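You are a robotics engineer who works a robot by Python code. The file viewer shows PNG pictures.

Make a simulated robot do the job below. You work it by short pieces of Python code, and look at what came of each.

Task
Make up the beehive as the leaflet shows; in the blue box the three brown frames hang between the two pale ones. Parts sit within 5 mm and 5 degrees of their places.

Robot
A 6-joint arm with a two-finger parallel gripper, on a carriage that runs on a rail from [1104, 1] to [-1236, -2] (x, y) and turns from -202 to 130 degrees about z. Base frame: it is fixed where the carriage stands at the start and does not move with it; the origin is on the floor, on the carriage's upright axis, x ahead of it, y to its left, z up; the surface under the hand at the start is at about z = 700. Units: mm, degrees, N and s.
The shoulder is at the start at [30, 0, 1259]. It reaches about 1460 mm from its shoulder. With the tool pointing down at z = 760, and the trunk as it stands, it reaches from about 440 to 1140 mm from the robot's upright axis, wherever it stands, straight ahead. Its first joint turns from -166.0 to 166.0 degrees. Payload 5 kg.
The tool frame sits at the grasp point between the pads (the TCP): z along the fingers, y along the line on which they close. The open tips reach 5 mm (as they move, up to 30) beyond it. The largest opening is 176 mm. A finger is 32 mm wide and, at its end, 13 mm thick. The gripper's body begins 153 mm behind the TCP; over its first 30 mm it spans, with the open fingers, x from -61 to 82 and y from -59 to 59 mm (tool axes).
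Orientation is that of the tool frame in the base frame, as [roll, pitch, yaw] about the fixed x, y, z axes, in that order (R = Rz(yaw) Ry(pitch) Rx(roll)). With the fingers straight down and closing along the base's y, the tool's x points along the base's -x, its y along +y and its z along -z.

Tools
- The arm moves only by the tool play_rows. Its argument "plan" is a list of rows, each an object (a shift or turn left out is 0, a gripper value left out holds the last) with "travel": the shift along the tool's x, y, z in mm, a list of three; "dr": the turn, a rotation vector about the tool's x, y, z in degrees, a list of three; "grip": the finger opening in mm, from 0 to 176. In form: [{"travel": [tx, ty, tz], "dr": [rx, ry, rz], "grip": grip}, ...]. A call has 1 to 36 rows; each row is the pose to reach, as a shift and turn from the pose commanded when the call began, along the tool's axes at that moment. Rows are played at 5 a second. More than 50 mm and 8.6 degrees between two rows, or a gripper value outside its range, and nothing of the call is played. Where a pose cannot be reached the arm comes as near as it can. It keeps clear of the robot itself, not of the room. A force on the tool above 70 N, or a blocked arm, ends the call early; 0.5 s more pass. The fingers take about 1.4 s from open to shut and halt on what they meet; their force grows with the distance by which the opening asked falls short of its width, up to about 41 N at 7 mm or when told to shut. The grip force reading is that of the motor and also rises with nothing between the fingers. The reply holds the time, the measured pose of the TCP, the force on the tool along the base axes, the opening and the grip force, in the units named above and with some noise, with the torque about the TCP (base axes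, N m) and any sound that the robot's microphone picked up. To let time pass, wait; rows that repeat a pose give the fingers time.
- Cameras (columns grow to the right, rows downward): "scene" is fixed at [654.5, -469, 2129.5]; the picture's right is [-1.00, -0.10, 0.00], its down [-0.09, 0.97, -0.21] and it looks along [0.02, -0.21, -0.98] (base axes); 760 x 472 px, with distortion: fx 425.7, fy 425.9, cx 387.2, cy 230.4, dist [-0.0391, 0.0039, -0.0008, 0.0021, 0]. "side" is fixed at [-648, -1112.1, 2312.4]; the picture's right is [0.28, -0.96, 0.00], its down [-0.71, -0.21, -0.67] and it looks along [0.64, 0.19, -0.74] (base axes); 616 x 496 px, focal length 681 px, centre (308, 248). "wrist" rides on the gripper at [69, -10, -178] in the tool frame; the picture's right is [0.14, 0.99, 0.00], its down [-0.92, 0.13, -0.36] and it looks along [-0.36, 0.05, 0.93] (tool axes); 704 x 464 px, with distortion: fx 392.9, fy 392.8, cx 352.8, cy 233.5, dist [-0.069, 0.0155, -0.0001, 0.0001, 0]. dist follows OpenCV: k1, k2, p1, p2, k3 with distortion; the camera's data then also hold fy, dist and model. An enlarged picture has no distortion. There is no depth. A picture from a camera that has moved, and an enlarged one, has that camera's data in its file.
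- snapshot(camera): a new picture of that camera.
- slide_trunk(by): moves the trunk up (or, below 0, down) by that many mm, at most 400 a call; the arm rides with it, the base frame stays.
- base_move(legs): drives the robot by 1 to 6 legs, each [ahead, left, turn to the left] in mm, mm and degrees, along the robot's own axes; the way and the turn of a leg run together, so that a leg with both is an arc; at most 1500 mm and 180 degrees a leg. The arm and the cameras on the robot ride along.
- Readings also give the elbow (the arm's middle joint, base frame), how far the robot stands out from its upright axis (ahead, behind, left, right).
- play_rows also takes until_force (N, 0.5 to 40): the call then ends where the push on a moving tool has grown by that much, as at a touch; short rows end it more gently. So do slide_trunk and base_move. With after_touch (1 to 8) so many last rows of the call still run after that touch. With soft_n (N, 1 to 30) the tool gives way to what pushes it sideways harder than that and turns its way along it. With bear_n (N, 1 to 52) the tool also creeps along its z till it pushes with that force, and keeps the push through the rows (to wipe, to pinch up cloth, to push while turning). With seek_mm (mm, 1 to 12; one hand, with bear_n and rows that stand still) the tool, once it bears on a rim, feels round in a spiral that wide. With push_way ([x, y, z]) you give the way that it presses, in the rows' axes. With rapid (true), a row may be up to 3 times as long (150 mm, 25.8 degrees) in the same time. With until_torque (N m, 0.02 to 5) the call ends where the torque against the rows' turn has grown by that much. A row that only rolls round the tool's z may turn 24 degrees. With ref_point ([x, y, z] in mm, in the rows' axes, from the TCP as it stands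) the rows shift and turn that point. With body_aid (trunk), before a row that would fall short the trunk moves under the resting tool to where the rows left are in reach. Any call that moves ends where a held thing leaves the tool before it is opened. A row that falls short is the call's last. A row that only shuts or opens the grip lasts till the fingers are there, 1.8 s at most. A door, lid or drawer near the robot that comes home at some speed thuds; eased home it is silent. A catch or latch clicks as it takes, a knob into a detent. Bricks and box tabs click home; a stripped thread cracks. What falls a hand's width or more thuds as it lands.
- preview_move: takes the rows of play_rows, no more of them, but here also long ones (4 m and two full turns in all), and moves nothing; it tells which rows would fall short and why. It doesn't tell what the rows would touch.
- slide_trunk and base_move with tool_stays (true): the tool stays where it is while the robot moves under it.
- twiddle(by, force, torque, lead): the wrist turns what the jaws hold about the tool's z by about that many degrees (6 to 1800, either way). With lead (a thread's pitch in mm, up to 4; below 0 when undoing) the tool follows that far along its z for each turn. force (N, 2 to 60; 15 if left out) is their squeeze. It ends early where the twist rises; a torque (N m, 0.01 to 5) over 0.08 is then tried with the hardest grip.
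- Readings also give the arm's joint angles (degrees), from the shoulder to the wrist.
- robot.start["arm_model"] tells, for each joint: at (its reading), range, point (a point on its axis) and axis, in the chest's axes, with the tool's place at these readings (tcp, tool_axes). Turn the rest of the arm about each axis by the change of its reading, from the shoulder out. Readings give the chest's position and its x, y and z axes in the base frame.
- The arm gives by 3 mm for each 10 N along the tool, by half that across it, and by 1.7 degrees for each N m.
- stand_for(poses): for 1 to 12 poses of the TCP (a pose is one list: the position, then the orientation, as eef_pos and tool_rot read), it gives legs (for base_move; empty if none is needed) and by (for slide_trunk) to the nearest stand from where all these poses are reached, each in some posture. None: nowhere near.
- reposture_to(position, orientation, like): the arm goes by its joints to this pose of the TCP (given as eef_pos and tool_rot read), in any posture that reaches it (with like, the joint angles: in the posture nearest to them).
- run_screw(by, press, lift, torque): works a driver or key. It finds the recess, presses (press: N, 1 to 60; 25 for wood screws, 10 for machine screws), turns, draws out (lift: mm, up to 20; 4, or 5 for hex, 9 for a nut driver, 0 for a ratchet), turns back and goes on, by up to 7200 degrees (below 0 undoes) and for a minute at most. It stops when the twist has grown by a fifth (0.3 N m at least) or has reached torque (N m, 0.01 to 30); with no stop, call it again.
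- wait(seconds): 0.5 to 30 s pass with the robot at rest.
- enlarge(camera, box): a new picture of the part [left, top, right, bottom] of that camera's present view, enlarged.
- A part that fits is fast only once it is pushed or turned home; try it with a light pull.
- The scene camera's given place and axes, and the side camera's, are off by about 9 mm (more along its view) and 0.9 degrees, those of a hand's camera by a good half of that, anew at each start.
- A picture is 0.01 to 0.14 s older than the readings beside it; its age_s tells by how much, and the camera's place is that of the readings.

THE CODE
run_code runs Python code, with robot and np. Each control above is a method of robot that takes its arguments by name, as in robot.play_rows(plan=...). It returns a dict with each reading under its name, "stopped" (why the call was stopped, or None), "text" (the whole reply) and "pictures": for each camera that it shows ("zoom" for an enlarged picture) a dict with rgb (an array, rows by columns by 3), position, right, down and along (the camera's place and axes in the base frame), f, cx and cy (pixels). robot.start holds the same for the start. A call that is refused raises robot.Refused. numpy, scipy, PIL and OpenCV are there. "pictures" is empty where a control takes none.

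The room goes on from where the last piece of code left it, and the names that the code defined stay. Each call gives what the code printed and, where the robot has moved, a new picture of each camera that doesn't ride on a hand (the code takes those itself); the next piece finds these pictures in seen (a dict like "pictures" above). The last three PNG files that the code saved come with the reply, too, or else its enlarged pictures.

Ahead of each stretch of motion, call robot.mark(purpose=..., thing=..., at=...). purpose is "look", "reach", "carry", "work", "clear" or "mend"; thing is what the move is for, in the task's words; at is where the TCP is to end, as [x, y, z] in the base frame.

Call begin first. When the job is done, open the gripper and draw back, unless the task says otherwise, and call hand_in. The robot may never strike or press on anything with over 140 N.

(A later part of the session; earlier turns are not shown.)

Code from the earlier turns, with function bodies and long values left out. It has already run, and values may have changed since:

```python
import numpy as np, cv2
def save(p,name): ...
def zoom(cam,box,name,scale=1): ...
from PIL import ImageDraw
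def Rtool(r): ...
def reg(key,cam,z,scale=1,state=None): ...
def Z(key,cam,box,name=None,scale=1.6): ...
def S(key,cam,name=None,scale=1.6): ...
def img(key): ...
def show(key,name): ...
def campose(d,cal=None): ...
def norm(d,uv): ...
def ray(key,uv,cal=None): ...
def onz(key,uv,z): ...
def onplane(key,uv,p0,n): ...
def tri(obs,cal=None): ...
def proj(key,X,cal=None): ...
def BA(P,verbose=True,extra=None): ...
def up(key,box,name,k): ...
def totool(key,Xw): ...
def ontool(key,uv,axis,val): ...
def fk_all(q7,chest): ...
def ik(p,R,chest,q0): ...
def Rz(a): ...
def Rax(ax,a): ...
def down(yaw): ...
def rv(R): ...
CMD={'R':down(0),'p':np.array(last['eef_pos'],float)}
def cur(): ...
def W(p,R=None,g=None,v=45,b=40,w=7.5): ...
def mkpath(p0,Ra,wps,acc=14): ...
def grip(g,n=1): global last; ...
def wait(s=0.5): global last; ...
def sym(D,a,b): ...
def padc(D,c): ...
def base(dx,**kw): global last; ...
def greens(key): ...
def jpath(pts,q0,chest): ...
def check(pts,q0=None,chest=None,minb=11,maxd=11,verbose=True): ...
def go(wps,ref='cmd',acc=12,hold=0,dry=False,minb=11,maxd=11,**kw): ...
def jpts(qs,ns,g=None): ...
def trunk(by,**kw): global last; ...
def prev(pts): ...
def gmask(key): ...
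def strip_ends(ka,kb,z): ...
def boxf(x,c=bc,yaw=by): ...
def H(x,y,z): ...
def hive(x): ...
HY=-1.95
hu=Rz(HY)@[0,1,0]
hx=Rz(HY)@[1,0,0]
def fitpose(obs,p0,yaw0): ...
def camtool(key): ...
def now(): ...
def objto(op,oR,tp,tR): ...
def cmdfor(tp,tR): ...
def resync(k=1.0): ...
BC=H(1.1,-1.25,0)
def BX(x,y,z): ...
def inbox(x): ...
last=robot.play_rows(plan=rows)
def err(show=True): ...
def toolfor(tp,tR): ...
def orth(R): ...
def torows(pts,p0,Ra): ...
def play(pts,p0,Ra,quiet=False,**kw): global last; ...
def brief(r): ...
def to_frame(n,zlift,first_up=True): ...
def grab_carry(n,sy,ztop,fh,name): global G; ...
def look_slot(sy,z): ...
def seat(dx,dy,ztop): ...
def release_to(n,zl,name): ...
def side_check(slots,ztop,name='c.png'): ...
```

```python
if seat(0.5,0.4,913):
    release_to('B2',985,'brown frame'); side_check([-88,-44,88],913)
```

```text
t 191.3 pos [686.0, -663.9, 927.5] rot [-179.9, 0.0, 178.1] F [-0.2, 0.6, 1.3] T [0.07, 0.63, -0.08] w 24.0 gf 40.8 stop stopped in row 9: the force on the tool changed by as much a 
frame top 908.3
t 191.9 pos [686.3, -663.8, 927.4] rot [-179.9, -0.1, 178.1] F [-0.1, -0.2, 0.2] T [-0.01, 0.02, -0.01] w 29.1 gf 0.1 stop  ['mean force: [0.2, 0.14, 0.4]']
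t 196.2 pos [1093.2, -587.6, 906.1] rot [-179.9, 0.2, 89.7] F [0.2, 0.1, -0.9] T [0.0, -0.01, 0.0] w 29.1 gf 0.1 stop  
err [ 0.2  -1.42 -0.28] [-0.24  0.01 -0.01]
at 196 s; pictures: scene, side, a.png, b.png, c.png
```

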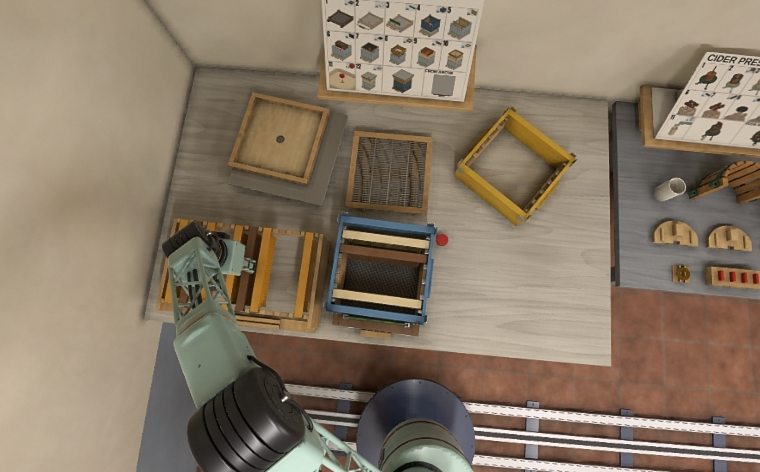

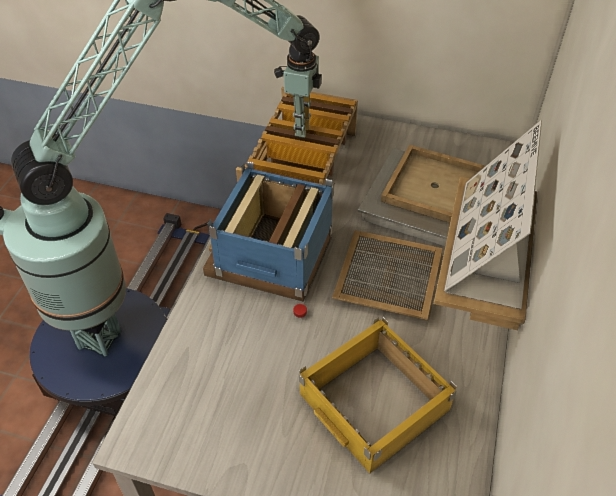

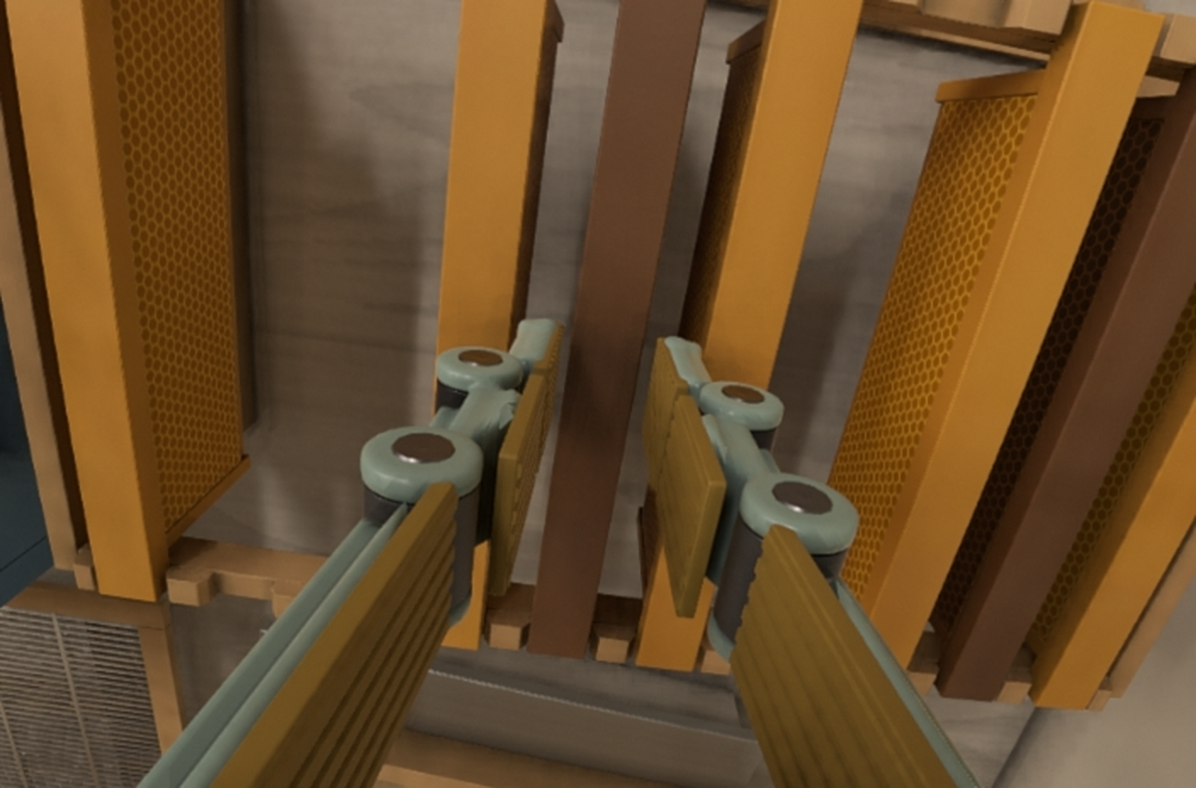

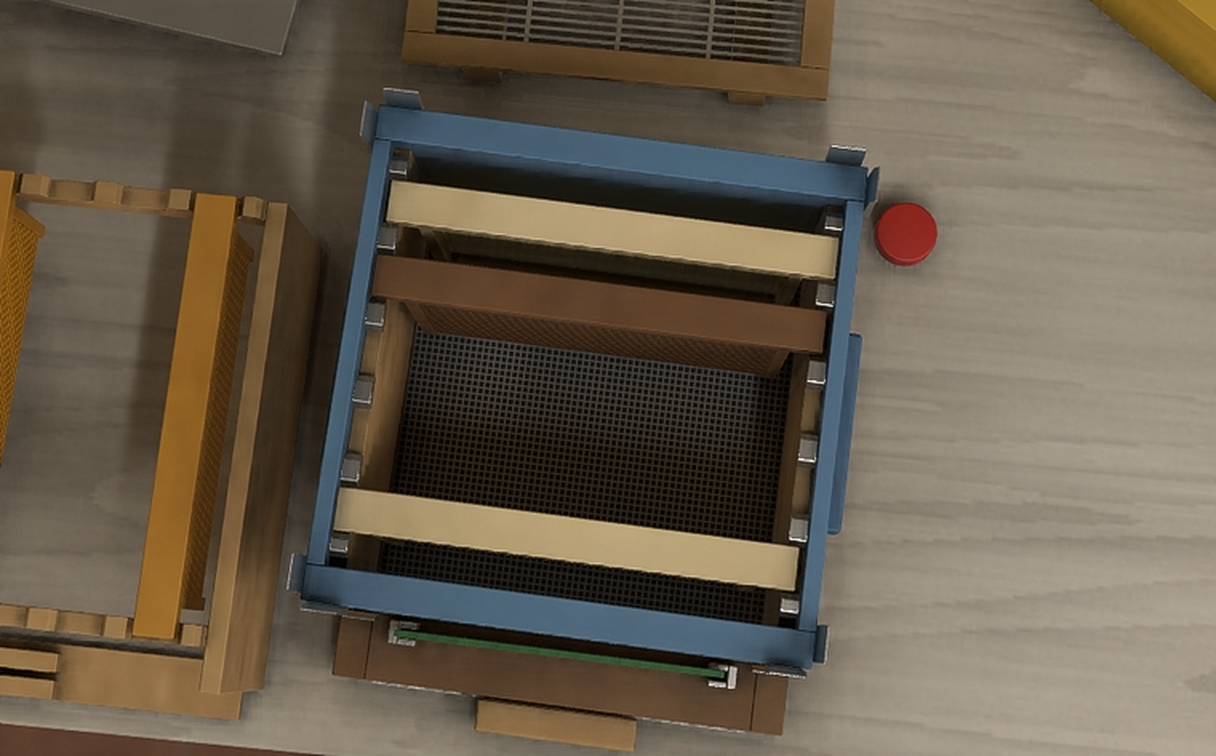

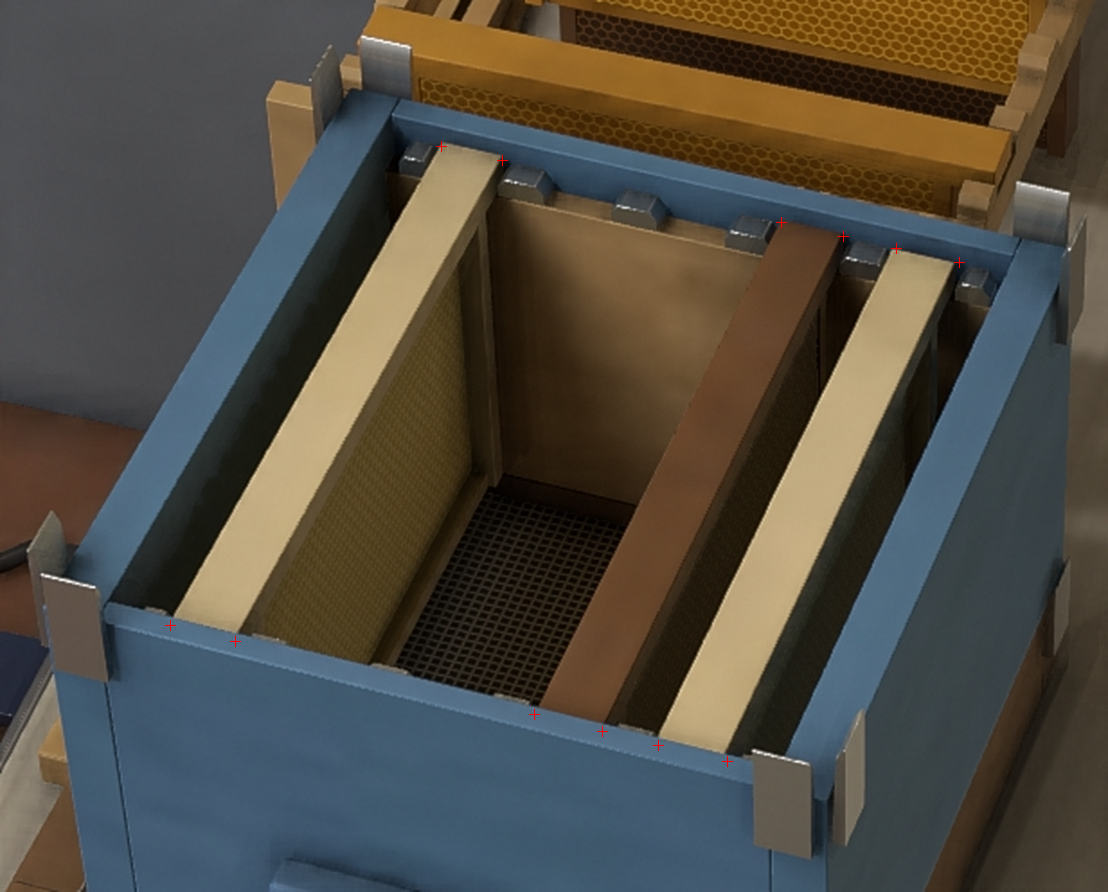

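```python
grab_carry('B2',0,913,150,'brown frame')
look_slot(0,cur()[0][2]-G['o'][2])
```

```text
t 197.4 pos [1091.8, -585.9, 887.2] rot [-179.9, 0.2, 89.7] F [-0.5, -0.1, -0.5] T [-0.02, 0.01, 0.01] w 29.1 gf 0.1 stop  
t 198.2 pos [1091.7, -585.9, 887.0] rot [-179.9, 0.2, 89.7] F [0.1, 1.7, 0.2] T [-0.3, -0.01, 0.01] w 23.8 gf 40.2 stop  ['mean force: [-0.07, 0.28, 0.06]']
frame in tool [ 0.35  0.   19.84]
check True 30 rows; min bend 40.6 max step [2.4 2.  0.  2.2 0.  3.7 8.8] err 0.0 end [ 75.  24.   0. 116.   0.  41. -74.] elbow range 86.0 116.0
t 204.8 pos [687.1, -619.9, 952.8] rot [-179.9, -0.1, 178.0] F [0.2, 0.1, -0.7] T [0.03, -0.01, 0.01] w 23.8 gf 41.0 stop  
err [-0.71 -0.52  0.4 ] [-0.12  0.05 -0.2 ]
at 205 s; pictures: scene, side, a.png, b.png
```

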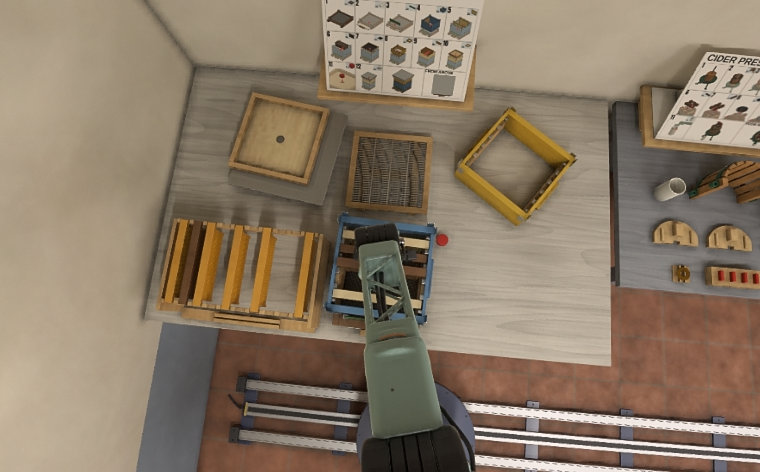

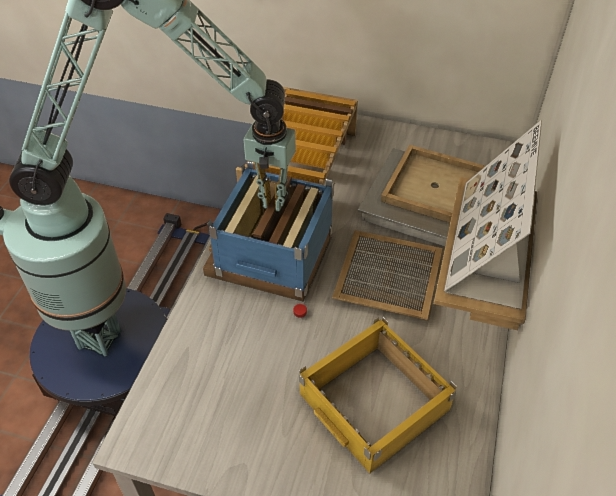

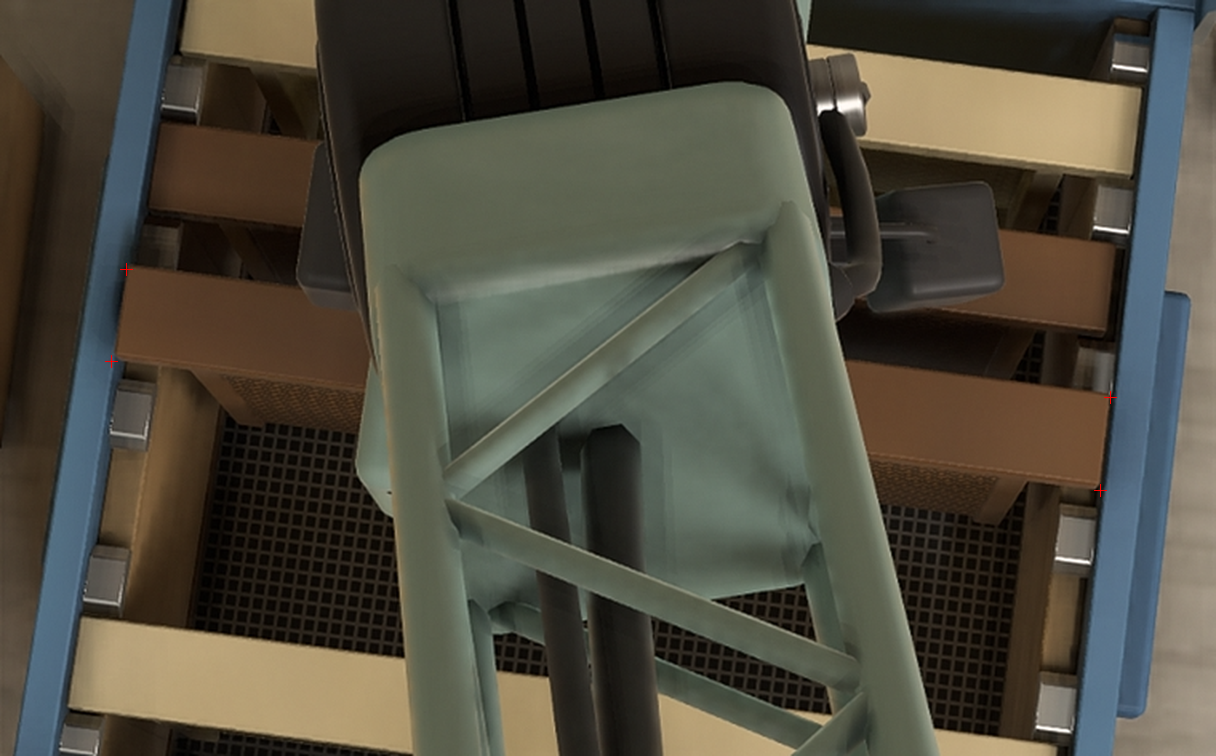

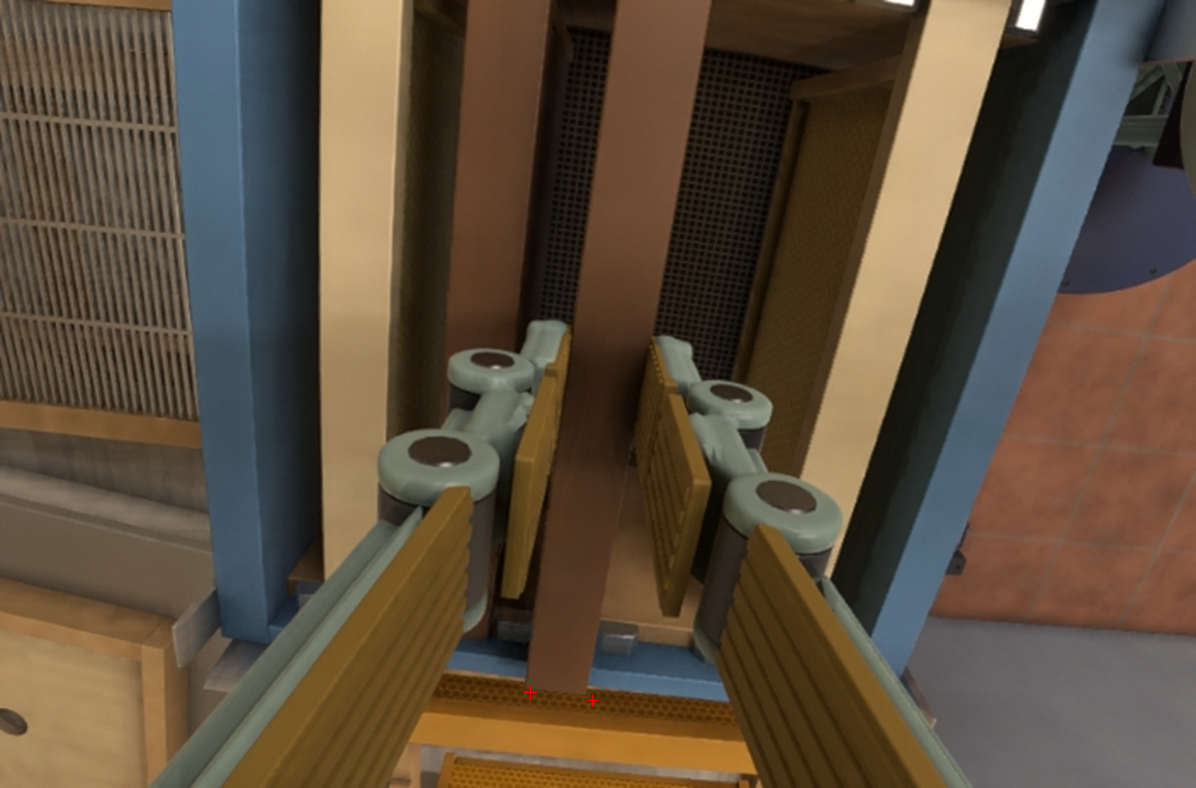

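```python
if seat(-0.3,0.7,913):
    release_to('B3',985,'brown frame'); side_check([-88,-44,0,88],913)
```

```text
t 207.2 pos [686.6, -619.6, 928.9] rot [-179.8, 0.2, 178.1] F [1.1, 0.3, -2.6] T [0.03, 0.03, -0.03] w 23.8 gf 40.7 stop stopped in row 9: the force on the tool changed by as much a 
frame top 909.1
t 207.9 pos [686.2, -619.6, 929.1] rot [-179.8, 0.1, 178.0] F [0.2, 0.7, 0.2] T [0.05, 0.06, 0.0] w 28.8 gf 0.1 stop  ['mean force: [-0.34, 0.11, -0.22]']
t 212.4 pos [1267.4, -588.8, 905.8] rot [-180.0, 0.1, 89.6] F [-0.5, 0.8, 0.9] T [0.01, -0.03, 0.02] w 28.8 gf 0.0 stop  
err [-0.4  -0.59  0.33] [-0.13  0.05 -0.24]
at 212 s; pictures: scene, side, a.png, b.png, c.png
```

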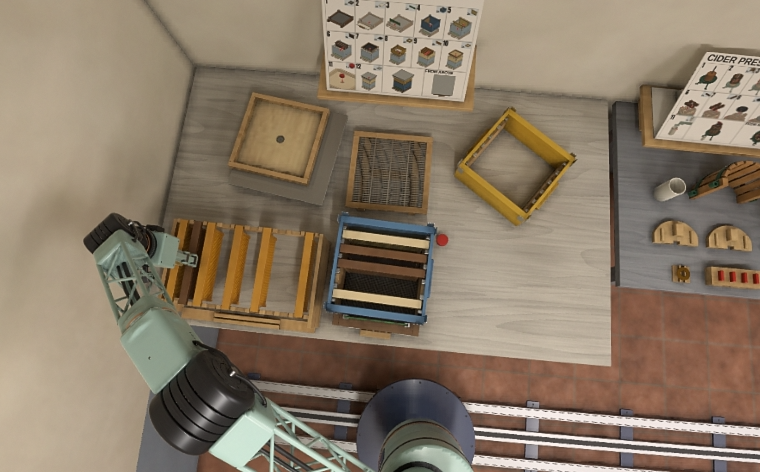

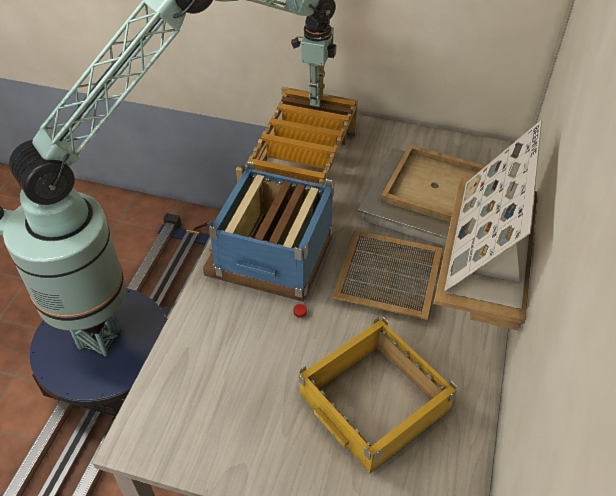

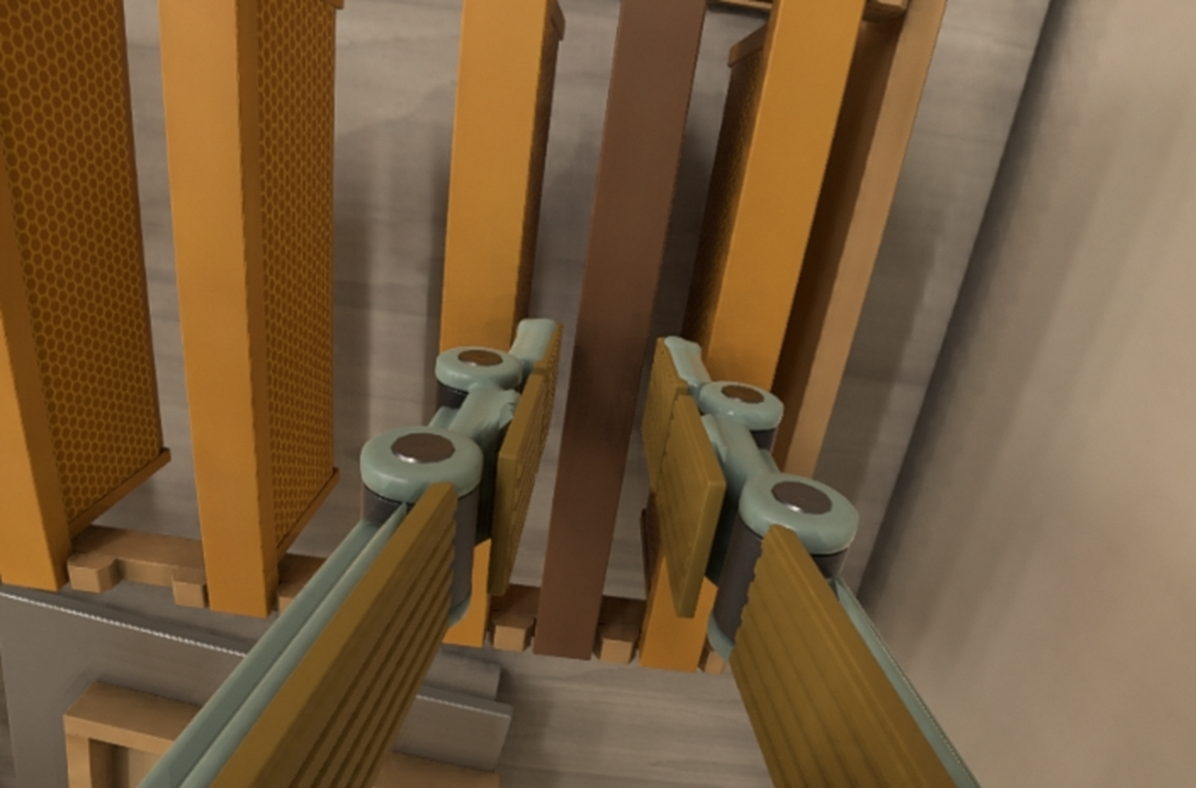

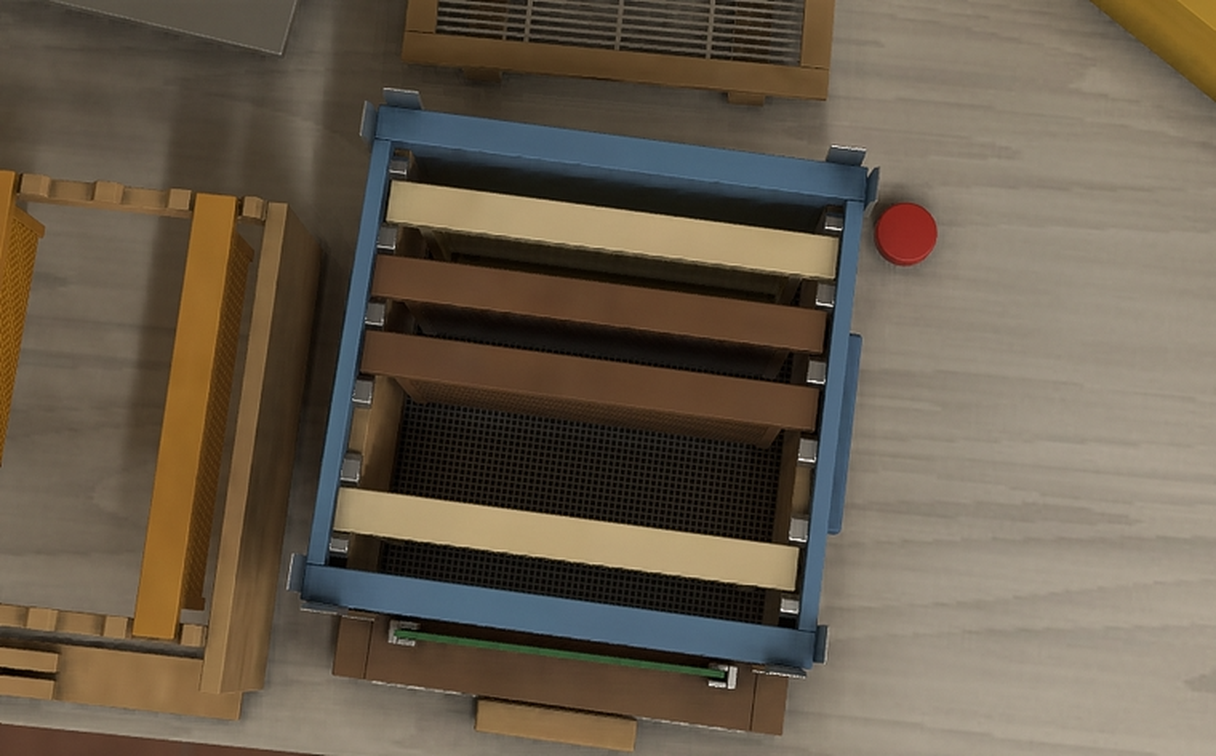

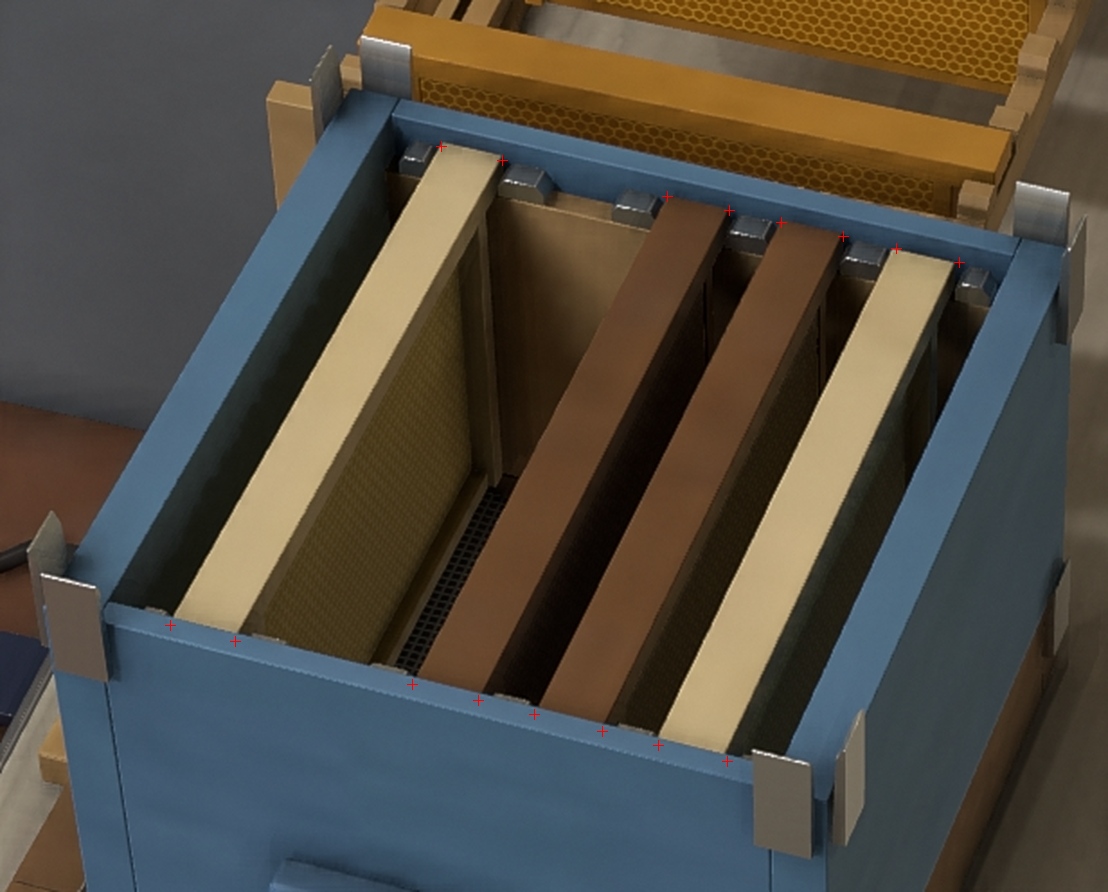

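```python
print(cur(), CMD)
```

```text
(array([1267.4, -588.8,  905.8]), array([[ 0.01,  1.  , -0.  ],
       [ 1.  , -0.01, -0.  ],
       [-0.  , -0.  , -1.  ]])) {'R': array([[ 0.,  1., -0.],
       [ 1., -0.,  0.],
       [ 0., -0., -1.]]), 'p': array([1267.58, -587.46,  906.  ])}
at 212 s; pictures: none, as the robot has not moved
```

```python
grab_carry('B3',44,913,150,'brown frame'); look_slot(44,cur()[0][2]-G['o'][2])
```

```text
t 213.7 pos [1267.9, -588.5, 886.6] rot [-180.0, 0.1, 89.6] F [0.2, 0.2, 0.3] T [0.05, 0.01, 0.0] w 28.8 gf 0.2 stop  
t 214.4 pos [1267.9, -588.4, 886.8] rot [-180.0, 0.1, 89.6] F [0.3, -0.2, 1.9] T [0.5, 0.03, 0.17] w 24.1 gf 40.9 stop  ['mean force: [-0.08, 0.04, 0.15]']
frame in tool [ 0.61  0.   19.26]
check True 31 rows; min bend 38.1 max step [3.1 3.1 0.  5.3 0.  3.7 8.9] err 0.0 end [ 74.  21.   0. 121.   0.  38. -72.] elbow range 63.0 121.0
t 221.1 pos [690.6, -576.2, 952.4] rot [-179.8, 0.0, 178.0] F [0.0, -0.5, -2.8] T [-0.04, -0.04, 0.0] w 24.1 gf 40.8 stop  
err [0.32 0.19 0.86] [-0.2  -0.03 -0.2 ]
at 221 s; pictures: scene, side, a.png, b.png
```

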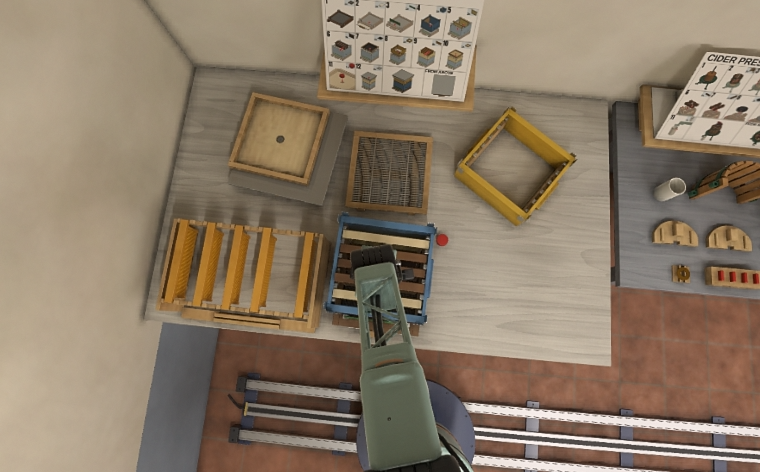

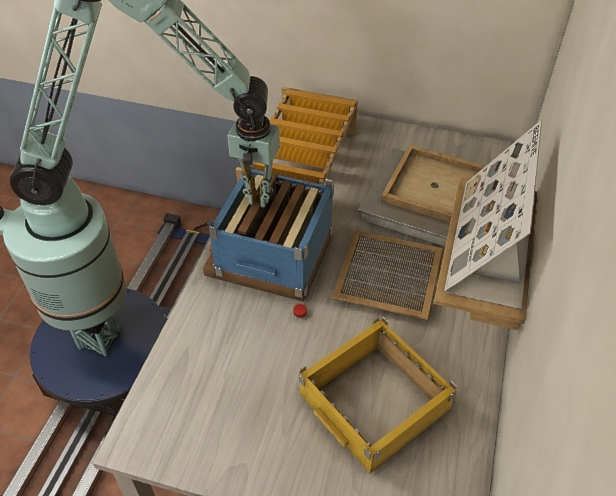

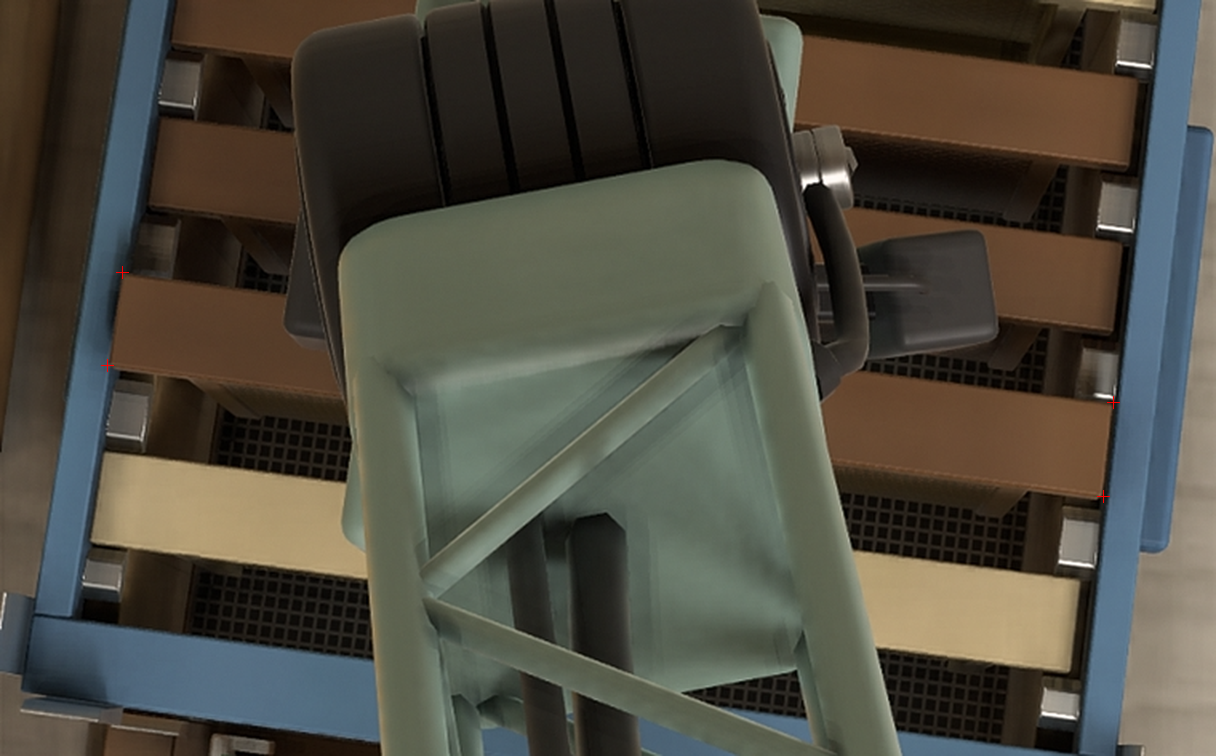

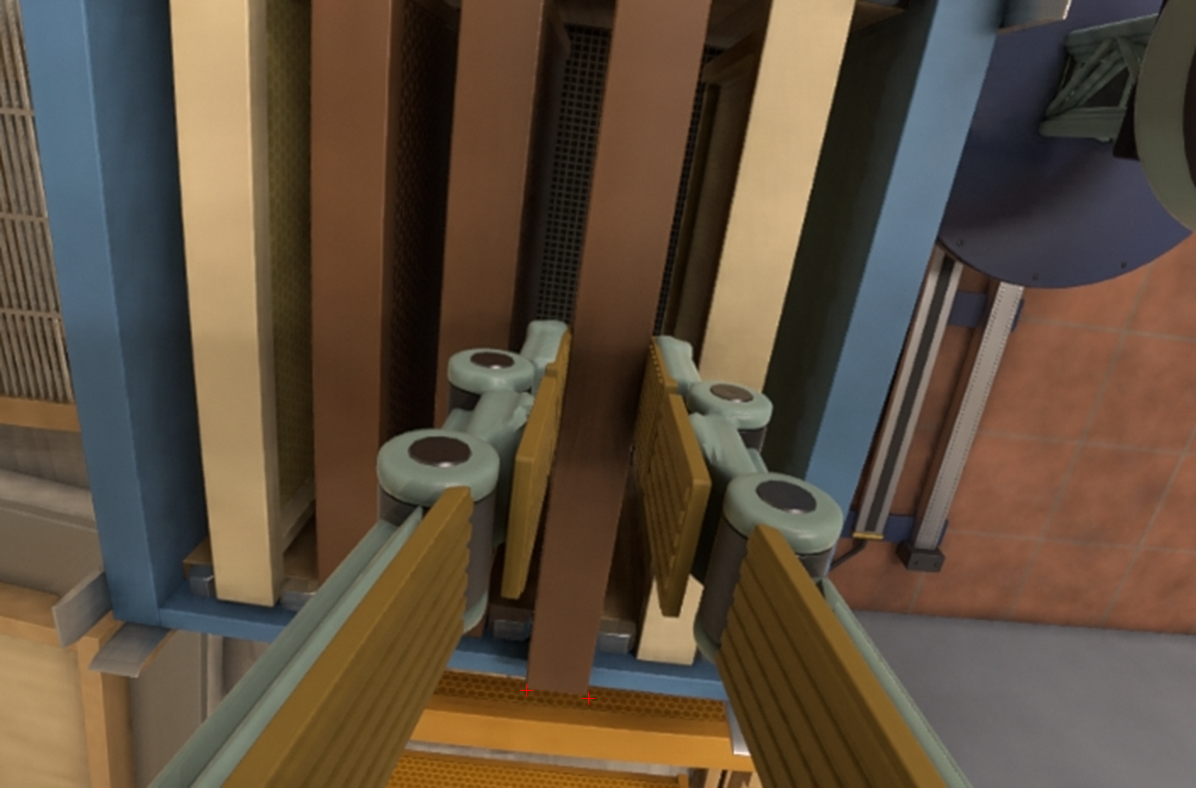

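```python
ok=seat(0.0,0.4,913)
if ok: release_to(None,985,'brown frame')
print(ok)
side_check([-88,-44,0,44,88],913,'a.png')
Z('ex1','scene',[335,120,445,225],'b.png',1.6)
Z('ex2','side',[320,220,455,330],'c.png',1.8)
```

```text
t 223.5 pos [689.1, -574.8, 928.2] rot [-179.8, 0.1, 178.0] F [0.7, 0.4, 1.3] T [0.06, 0.6, -0.05] w 24.1 gf 41.0 stop stopped in row 9: the force on the tool changed by as much a 
frame top 908.9
t 224.0 pos [688.9, -574.8, 928.2] rot [-179.8, 0.0, 178.0] F [0.7, -0.4, 0.2] T [0.0, 0.0, 0.0] w 29.2 gf 0.0 stop  ['mean force: [-0.19, -0.24, -0.3]']
True
at 224 s; pictures: scene, side, a.png, b.png, c.png
```

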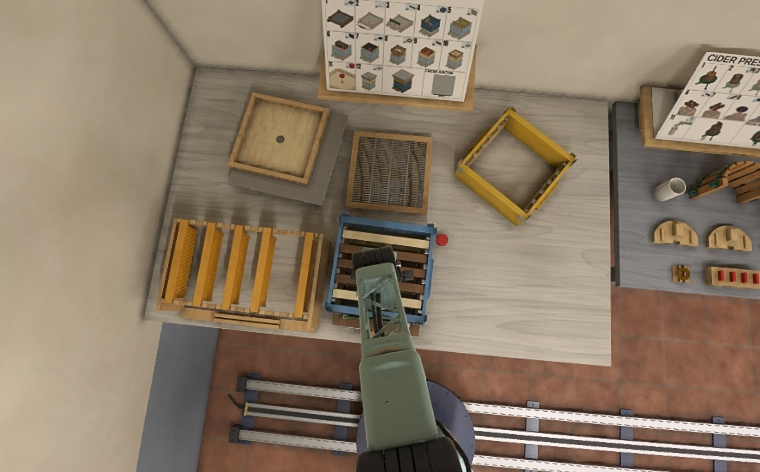

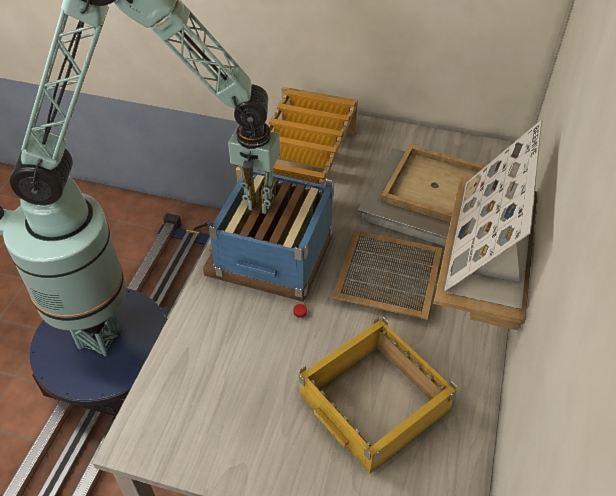

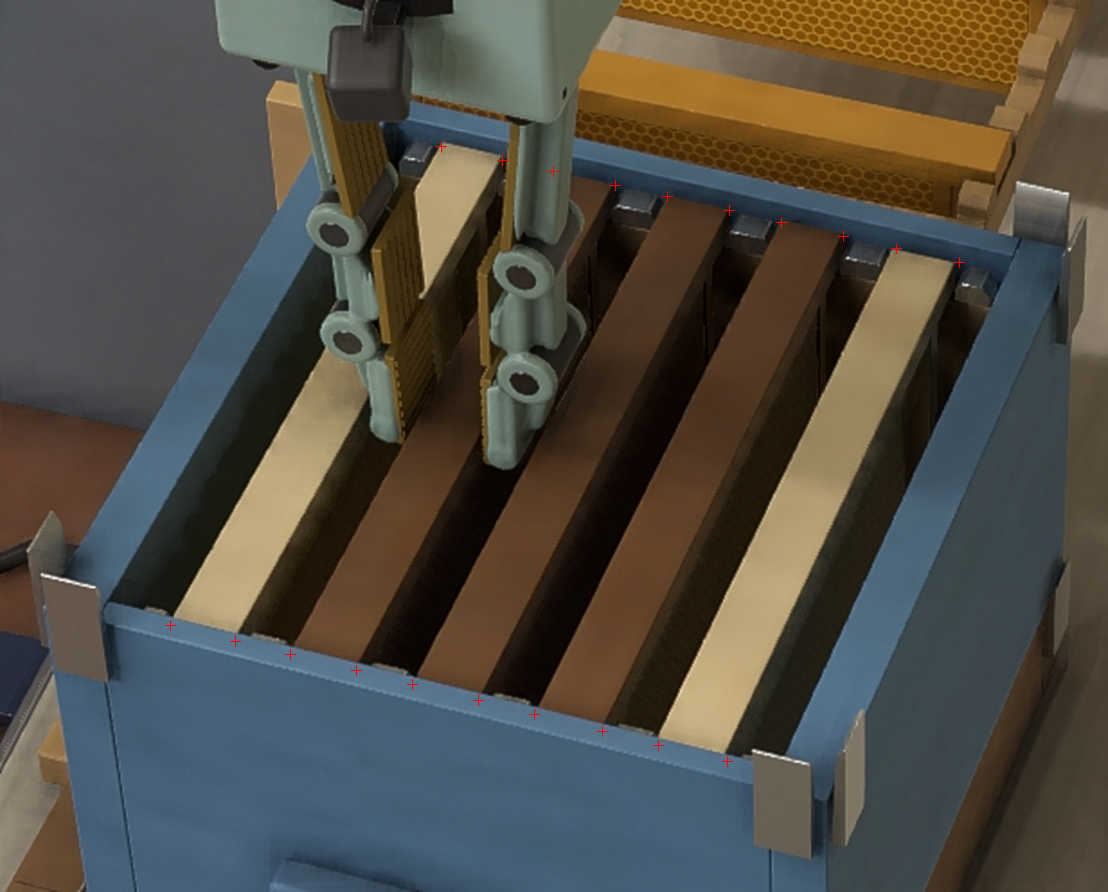

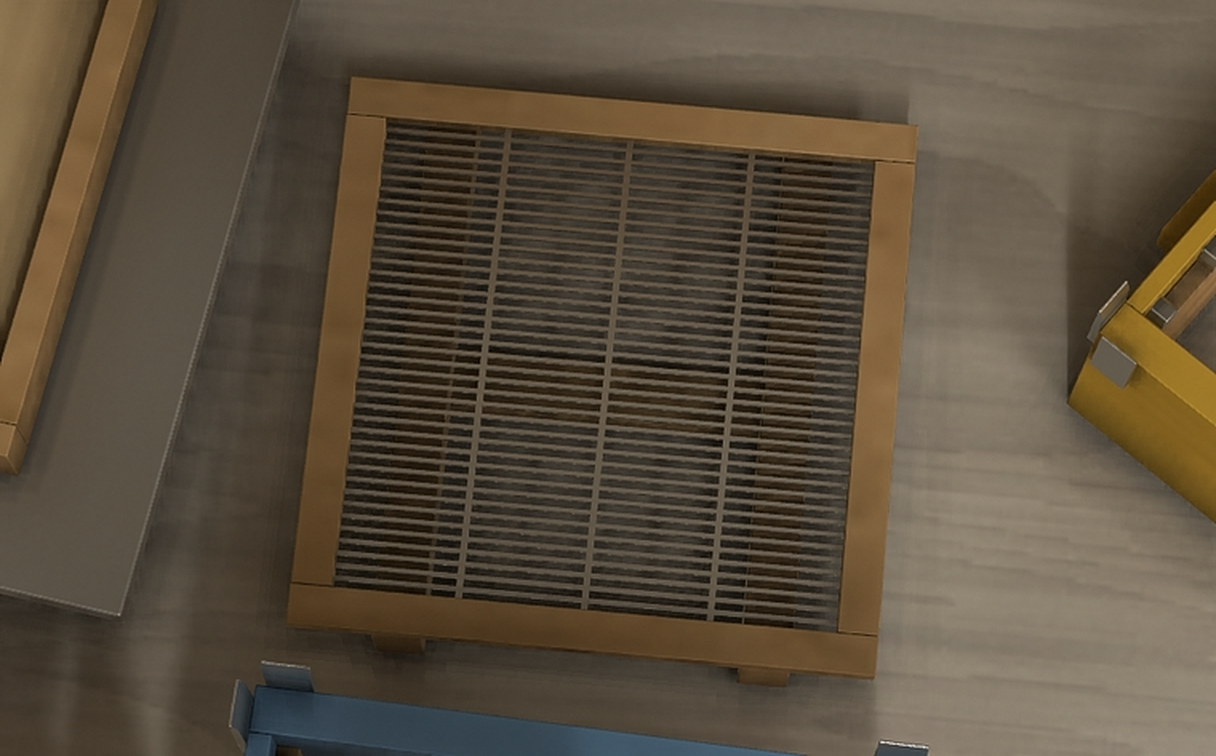

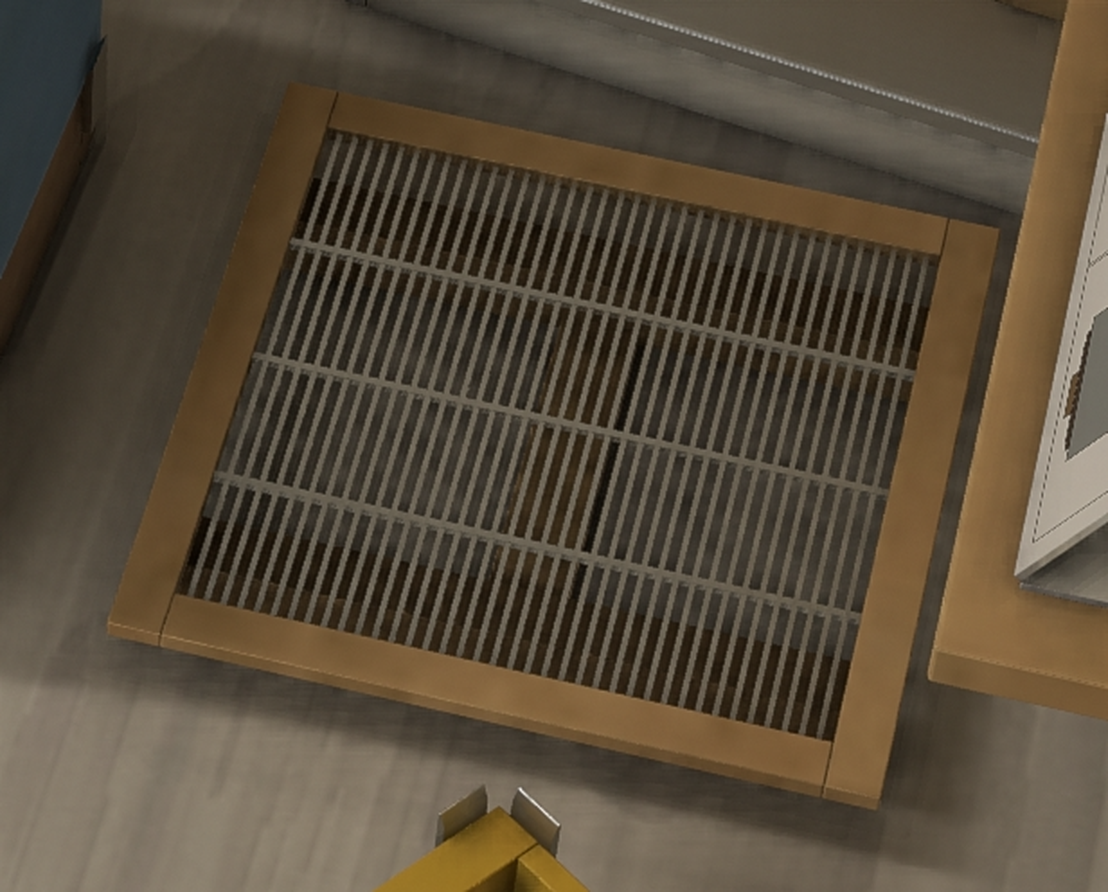

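```python
def boxpts(lo,hi,st=12):
    ax=[np.linspace(lo[i],hi[i],max(2,int((hi[i]-lo[i])/st)+1)) for i in range(3)]
    g=np.stack(np.meshgrid(*ax,indexing='ij'),-1).reshape(-1,3)
    m=np.zeros(len(g),bool)
    for i in range(3): m|=(g[:,i]==lo[i])|(g[:,i]==hi[i])
    return g[m]
def tipext(w): return float(np.interp(w,[0,4,14,30,50,90,176],[27,27,28,29.3,30,27,5]))
def handpts(w):
    t=tipext(w); o={}
    f=[];k=[]
    for s in (-1,1):
        f.append(boxpts([-16,w/2,t-25],[16,w/2+13,t],8)*[1,s,1])
        for zc in (t-50,t-100):
            a=np.linspace(0,2*np.pi,16)
            for x in (-19,0,19): k.append(np.c_[a*0+x,(w/2+17+12*np.cos(a))*s,zc+12*np.sin(a)])
        k.append(boxpts([-16,max(w/2,20),-153],[16,max(w/2+29,52),t-100],12)*[1,s,1])
    o['tips']=np.vstack(f); o['knuckles']=np.vstack(k)
    o['body']=np.vstack([boxpts([-61,-59,-265],[61,59,-153]),boxpts([55,-28,-215],[92,8,-168])])
    return o
def sdbox(P,c,yaw,half,z0,z1):
    q=(P-np.r_[c[:2],(z0+z1)/2])@Rz(yaw); d=np.abs(q)-np.r_[half,(z1-z0)/2]
    return np.linalg.norm(np.maximum(d,0),axis=1)+np.minimum(d.max(axis=1),0)
OBS={'table':([690,-840],0,[790,447],600,701.7),
     'hive':(BC[:2],HY,[153,146],700,931),
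     'yellow':([274.6,-1027.5],-35.5,[153,146],700,818),
     'plug':([496.5,-757.4],0,[19,19],700,725),
     'shelf':([695,-1224],0,[240,100],922,948),
     'leaflet':([695,-1250],0,[215,85],948,1230),
     'rack':([1115,-573],0,[238,144],700,868),
     'roof':([1053,-1021.5],-8,[170,170],700,758),
     'crown':([1084.4,-1050],-8.5,[140,140],758,789),
     'wallx':([1580,-500],0,[100,2000],0,3000)}
def clear(pts,Q,w=None,chest=None,skip=(),held=None,top=6):
    chest=np.array(last['chest position'] if chest is None else chest); res={}; w=last['grip_width'] if w is None else w
    for i,((p,R,g),q) in enumerate(zip(pts,Q)):
        if g is not None and g>0: w=g
        parts={k:(p+v@R.T,0) for k,v in handpts(w).items()}
        J=fk_all(q,chest)[2]; parts['wrist']=(J[5:6],88); parts['fore']=(np.linspace(J[3],J[5],12),65)
        if held is not None: parts['held']=(p+held@R.T,0)
        for pn,(P,r) in parts.items():
            for on,ob in OBS.items():
                if on in skip or (pn,on) in skip: continue
                d=sdbox(P,np.array(ob[0],float),*ob[1:]).min()-r
                if (pn,on) not in res or d<res[(pn,on)][0]: res[(pn,on)]=(round(float(d),1),i)
    print(sorted([(v,k) for k,v in res.items()])[:top])
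RH=lambda az: Rz(az)@np.array([[0,0,1],[1,0,0],[0,1,0]],float)   # tool z along azimuth az, y up
EXC=np.array([695.3,-978.0]); EXX=556.0; EXB=730.0
def exc_pose(d,th,w,gap,y=-905.,az=-30):
    # lower pad 'gap' under the rim's lower outer edge, tip centre d past the edge, pad plane tipped th about y
    R=Rax([0,1,0],th)@RH(az); zt=R[:,2]; s=d/np.cos(np.radians(az))
    e=np.array([EXX,y,EXB-gap]); return e+zt*(s-tipext(w))+R[:,1]*w/2,R
pe,Re=exc_pose(16,20,28,2.5,-897); print(pe,Re)
pre=pe-Re[:,2]*55
c=CMD['p'].copy()
wp=[W([c[0],c[1],985],CMD['R'],v=22,b=18),W([520,-640,1000],down(-60),v=42,b=60),W([440,-790,880],Rax([0,1,0],-25)@down(-110),v=42,b=60),W(pre+[-14,8,25],Re,v=35,b=15),W(pre,Re,v=15)]
pts,Q=go(wp+[W(pe,Re,v=8)],dry=True); print(Q[::3].round(0)); clear(pts[4:],Q[4:],28,top=10)
```

```text
[ 552.11 -891.67  743.81] [[ 0.47  0.34  0.81]
 [ 0.87  0.   -0.5 ]
 [-0.17  0.94 -0.3 ]]
check False 36 rows; min bend 36.1 max step [ 2.3  3.3  0.   2.6 10.6  5.  11.1] err 0.0 end [109.  64.   0. 102.  98.  70. -85.] elbow range 96.0 122.0
[[ 74.  22.   0. 122.   0.  36. -72.]
 [ 75.  19.   0. 119.   0.  42. -70.]
 [ 81.  19.   0. 118.   0.  43. -55.]
 [ 87.  20.   0. 115.   0.  45. -39.]
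 [ 94.  25.   0. 110.   6.  48. -29.]
 [100.  33.   0. 102.  18.  51. -24.]
 [106.  41.   0.  96.  31.  53. -20.]
 [111.  46.   0. 102.  62.  52. -49.]
 [113.  55.   0. 105.  87.  64. -76.]
 [113.  61.   0. 104.  94.  71. -85.]
 [111.  62.   0. 103.  96.  71. -85.]
 [109.  63.   0. 102.  97.  70. -85.]]
[((4.2, 31), ('knuckles', 'table')), ((5.4, 31), ('tips', 'table')), ((6.6, 9), ('tips', 'hive')), ((20.1, 31), ('wrist', 'yellow')), ((21.6, 31), ('body', 'table')), ((28.5, 11), ('knuckles', 'hive')), ((33.8, 22), ('body', 'yellow')), ((38.4, 31), ('body', 'plug')), ((43.1, 31), ('fore', 'yellow')), ((49.0, 26), ('knuckles', 'plug'))]
at 224 s; pictures: none, as the robot has not moved
```

```python
wp=[W([c[0],c[1],990],CMD['R'],v=22,b=18),W([490,-630,1005],down(-60),v=42,w=7,b=60),W([440,-800,890],Rax([0,1,0],-25)@down(-110),v=42,w=6.5,b=60),W(pre+[-14,8,25],Re,v=35,w=6,b=15),W(pre,Re,v=15)]
pts,Q=go(wp,dry=True); clear(pts[4:],Q[4:],29,top=8); ok=prev(pts)
if ok and check(pts)[0]:
    robot.mark(purpose='reach',thing='queen excluder',at=list(pe))
    go(wp); err()
    S('we1','wrist','a.png',1.7); Z('de1','side',[270,230,440,370],'b.png',1.8); Z('se1','scene',[400,150,500,250],'c.png',1.6)
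```

```text
check True 32 rows; min bend 36.1 max step [2.3 3.  0.  2.6 8.7 4.5 9.2] err 0.0 end [112.  62.   0. 104.  94.  71. -85.] elbow range 95.0 122.0
[((20.0, 27), ('knuckles', 'table')), ((21.2, 27), ('tips', 'table')), ((25.5, 10), ('tips', 'hive')), ((33.3, 24), ('body', 'yellow')), ((37.8, 27), ('body', 'table')), ((40.7, 27), ('wrist', 'yellow')), ((42.9, 12), ('knuckles', 'hive')), ((49.3, 27), ('knuckles', 'plug'))]
every row is in reach
check True 32 rows; min bend 36.1 max step [2.3 3.  0.  2.6 8.7 4.5 9.2] err 0.0 end [112.  62.   0. 104.  94.  71. -85.] elbow range 95.0 122.0
t 230.9 pos [506.4, -863.6, 760.7] rot [107.5, 9.9, 61.4] F [-0.8, 0.1, -0.5] T [-0.04, -0.02, -0.06] w 29.2 gf 0.0 stop  
err [-1.33  0.84  1.03] [-0.08  0.   -0.18]
at 231 s; pictures: scene, side, a.png, b.png, c.png
```

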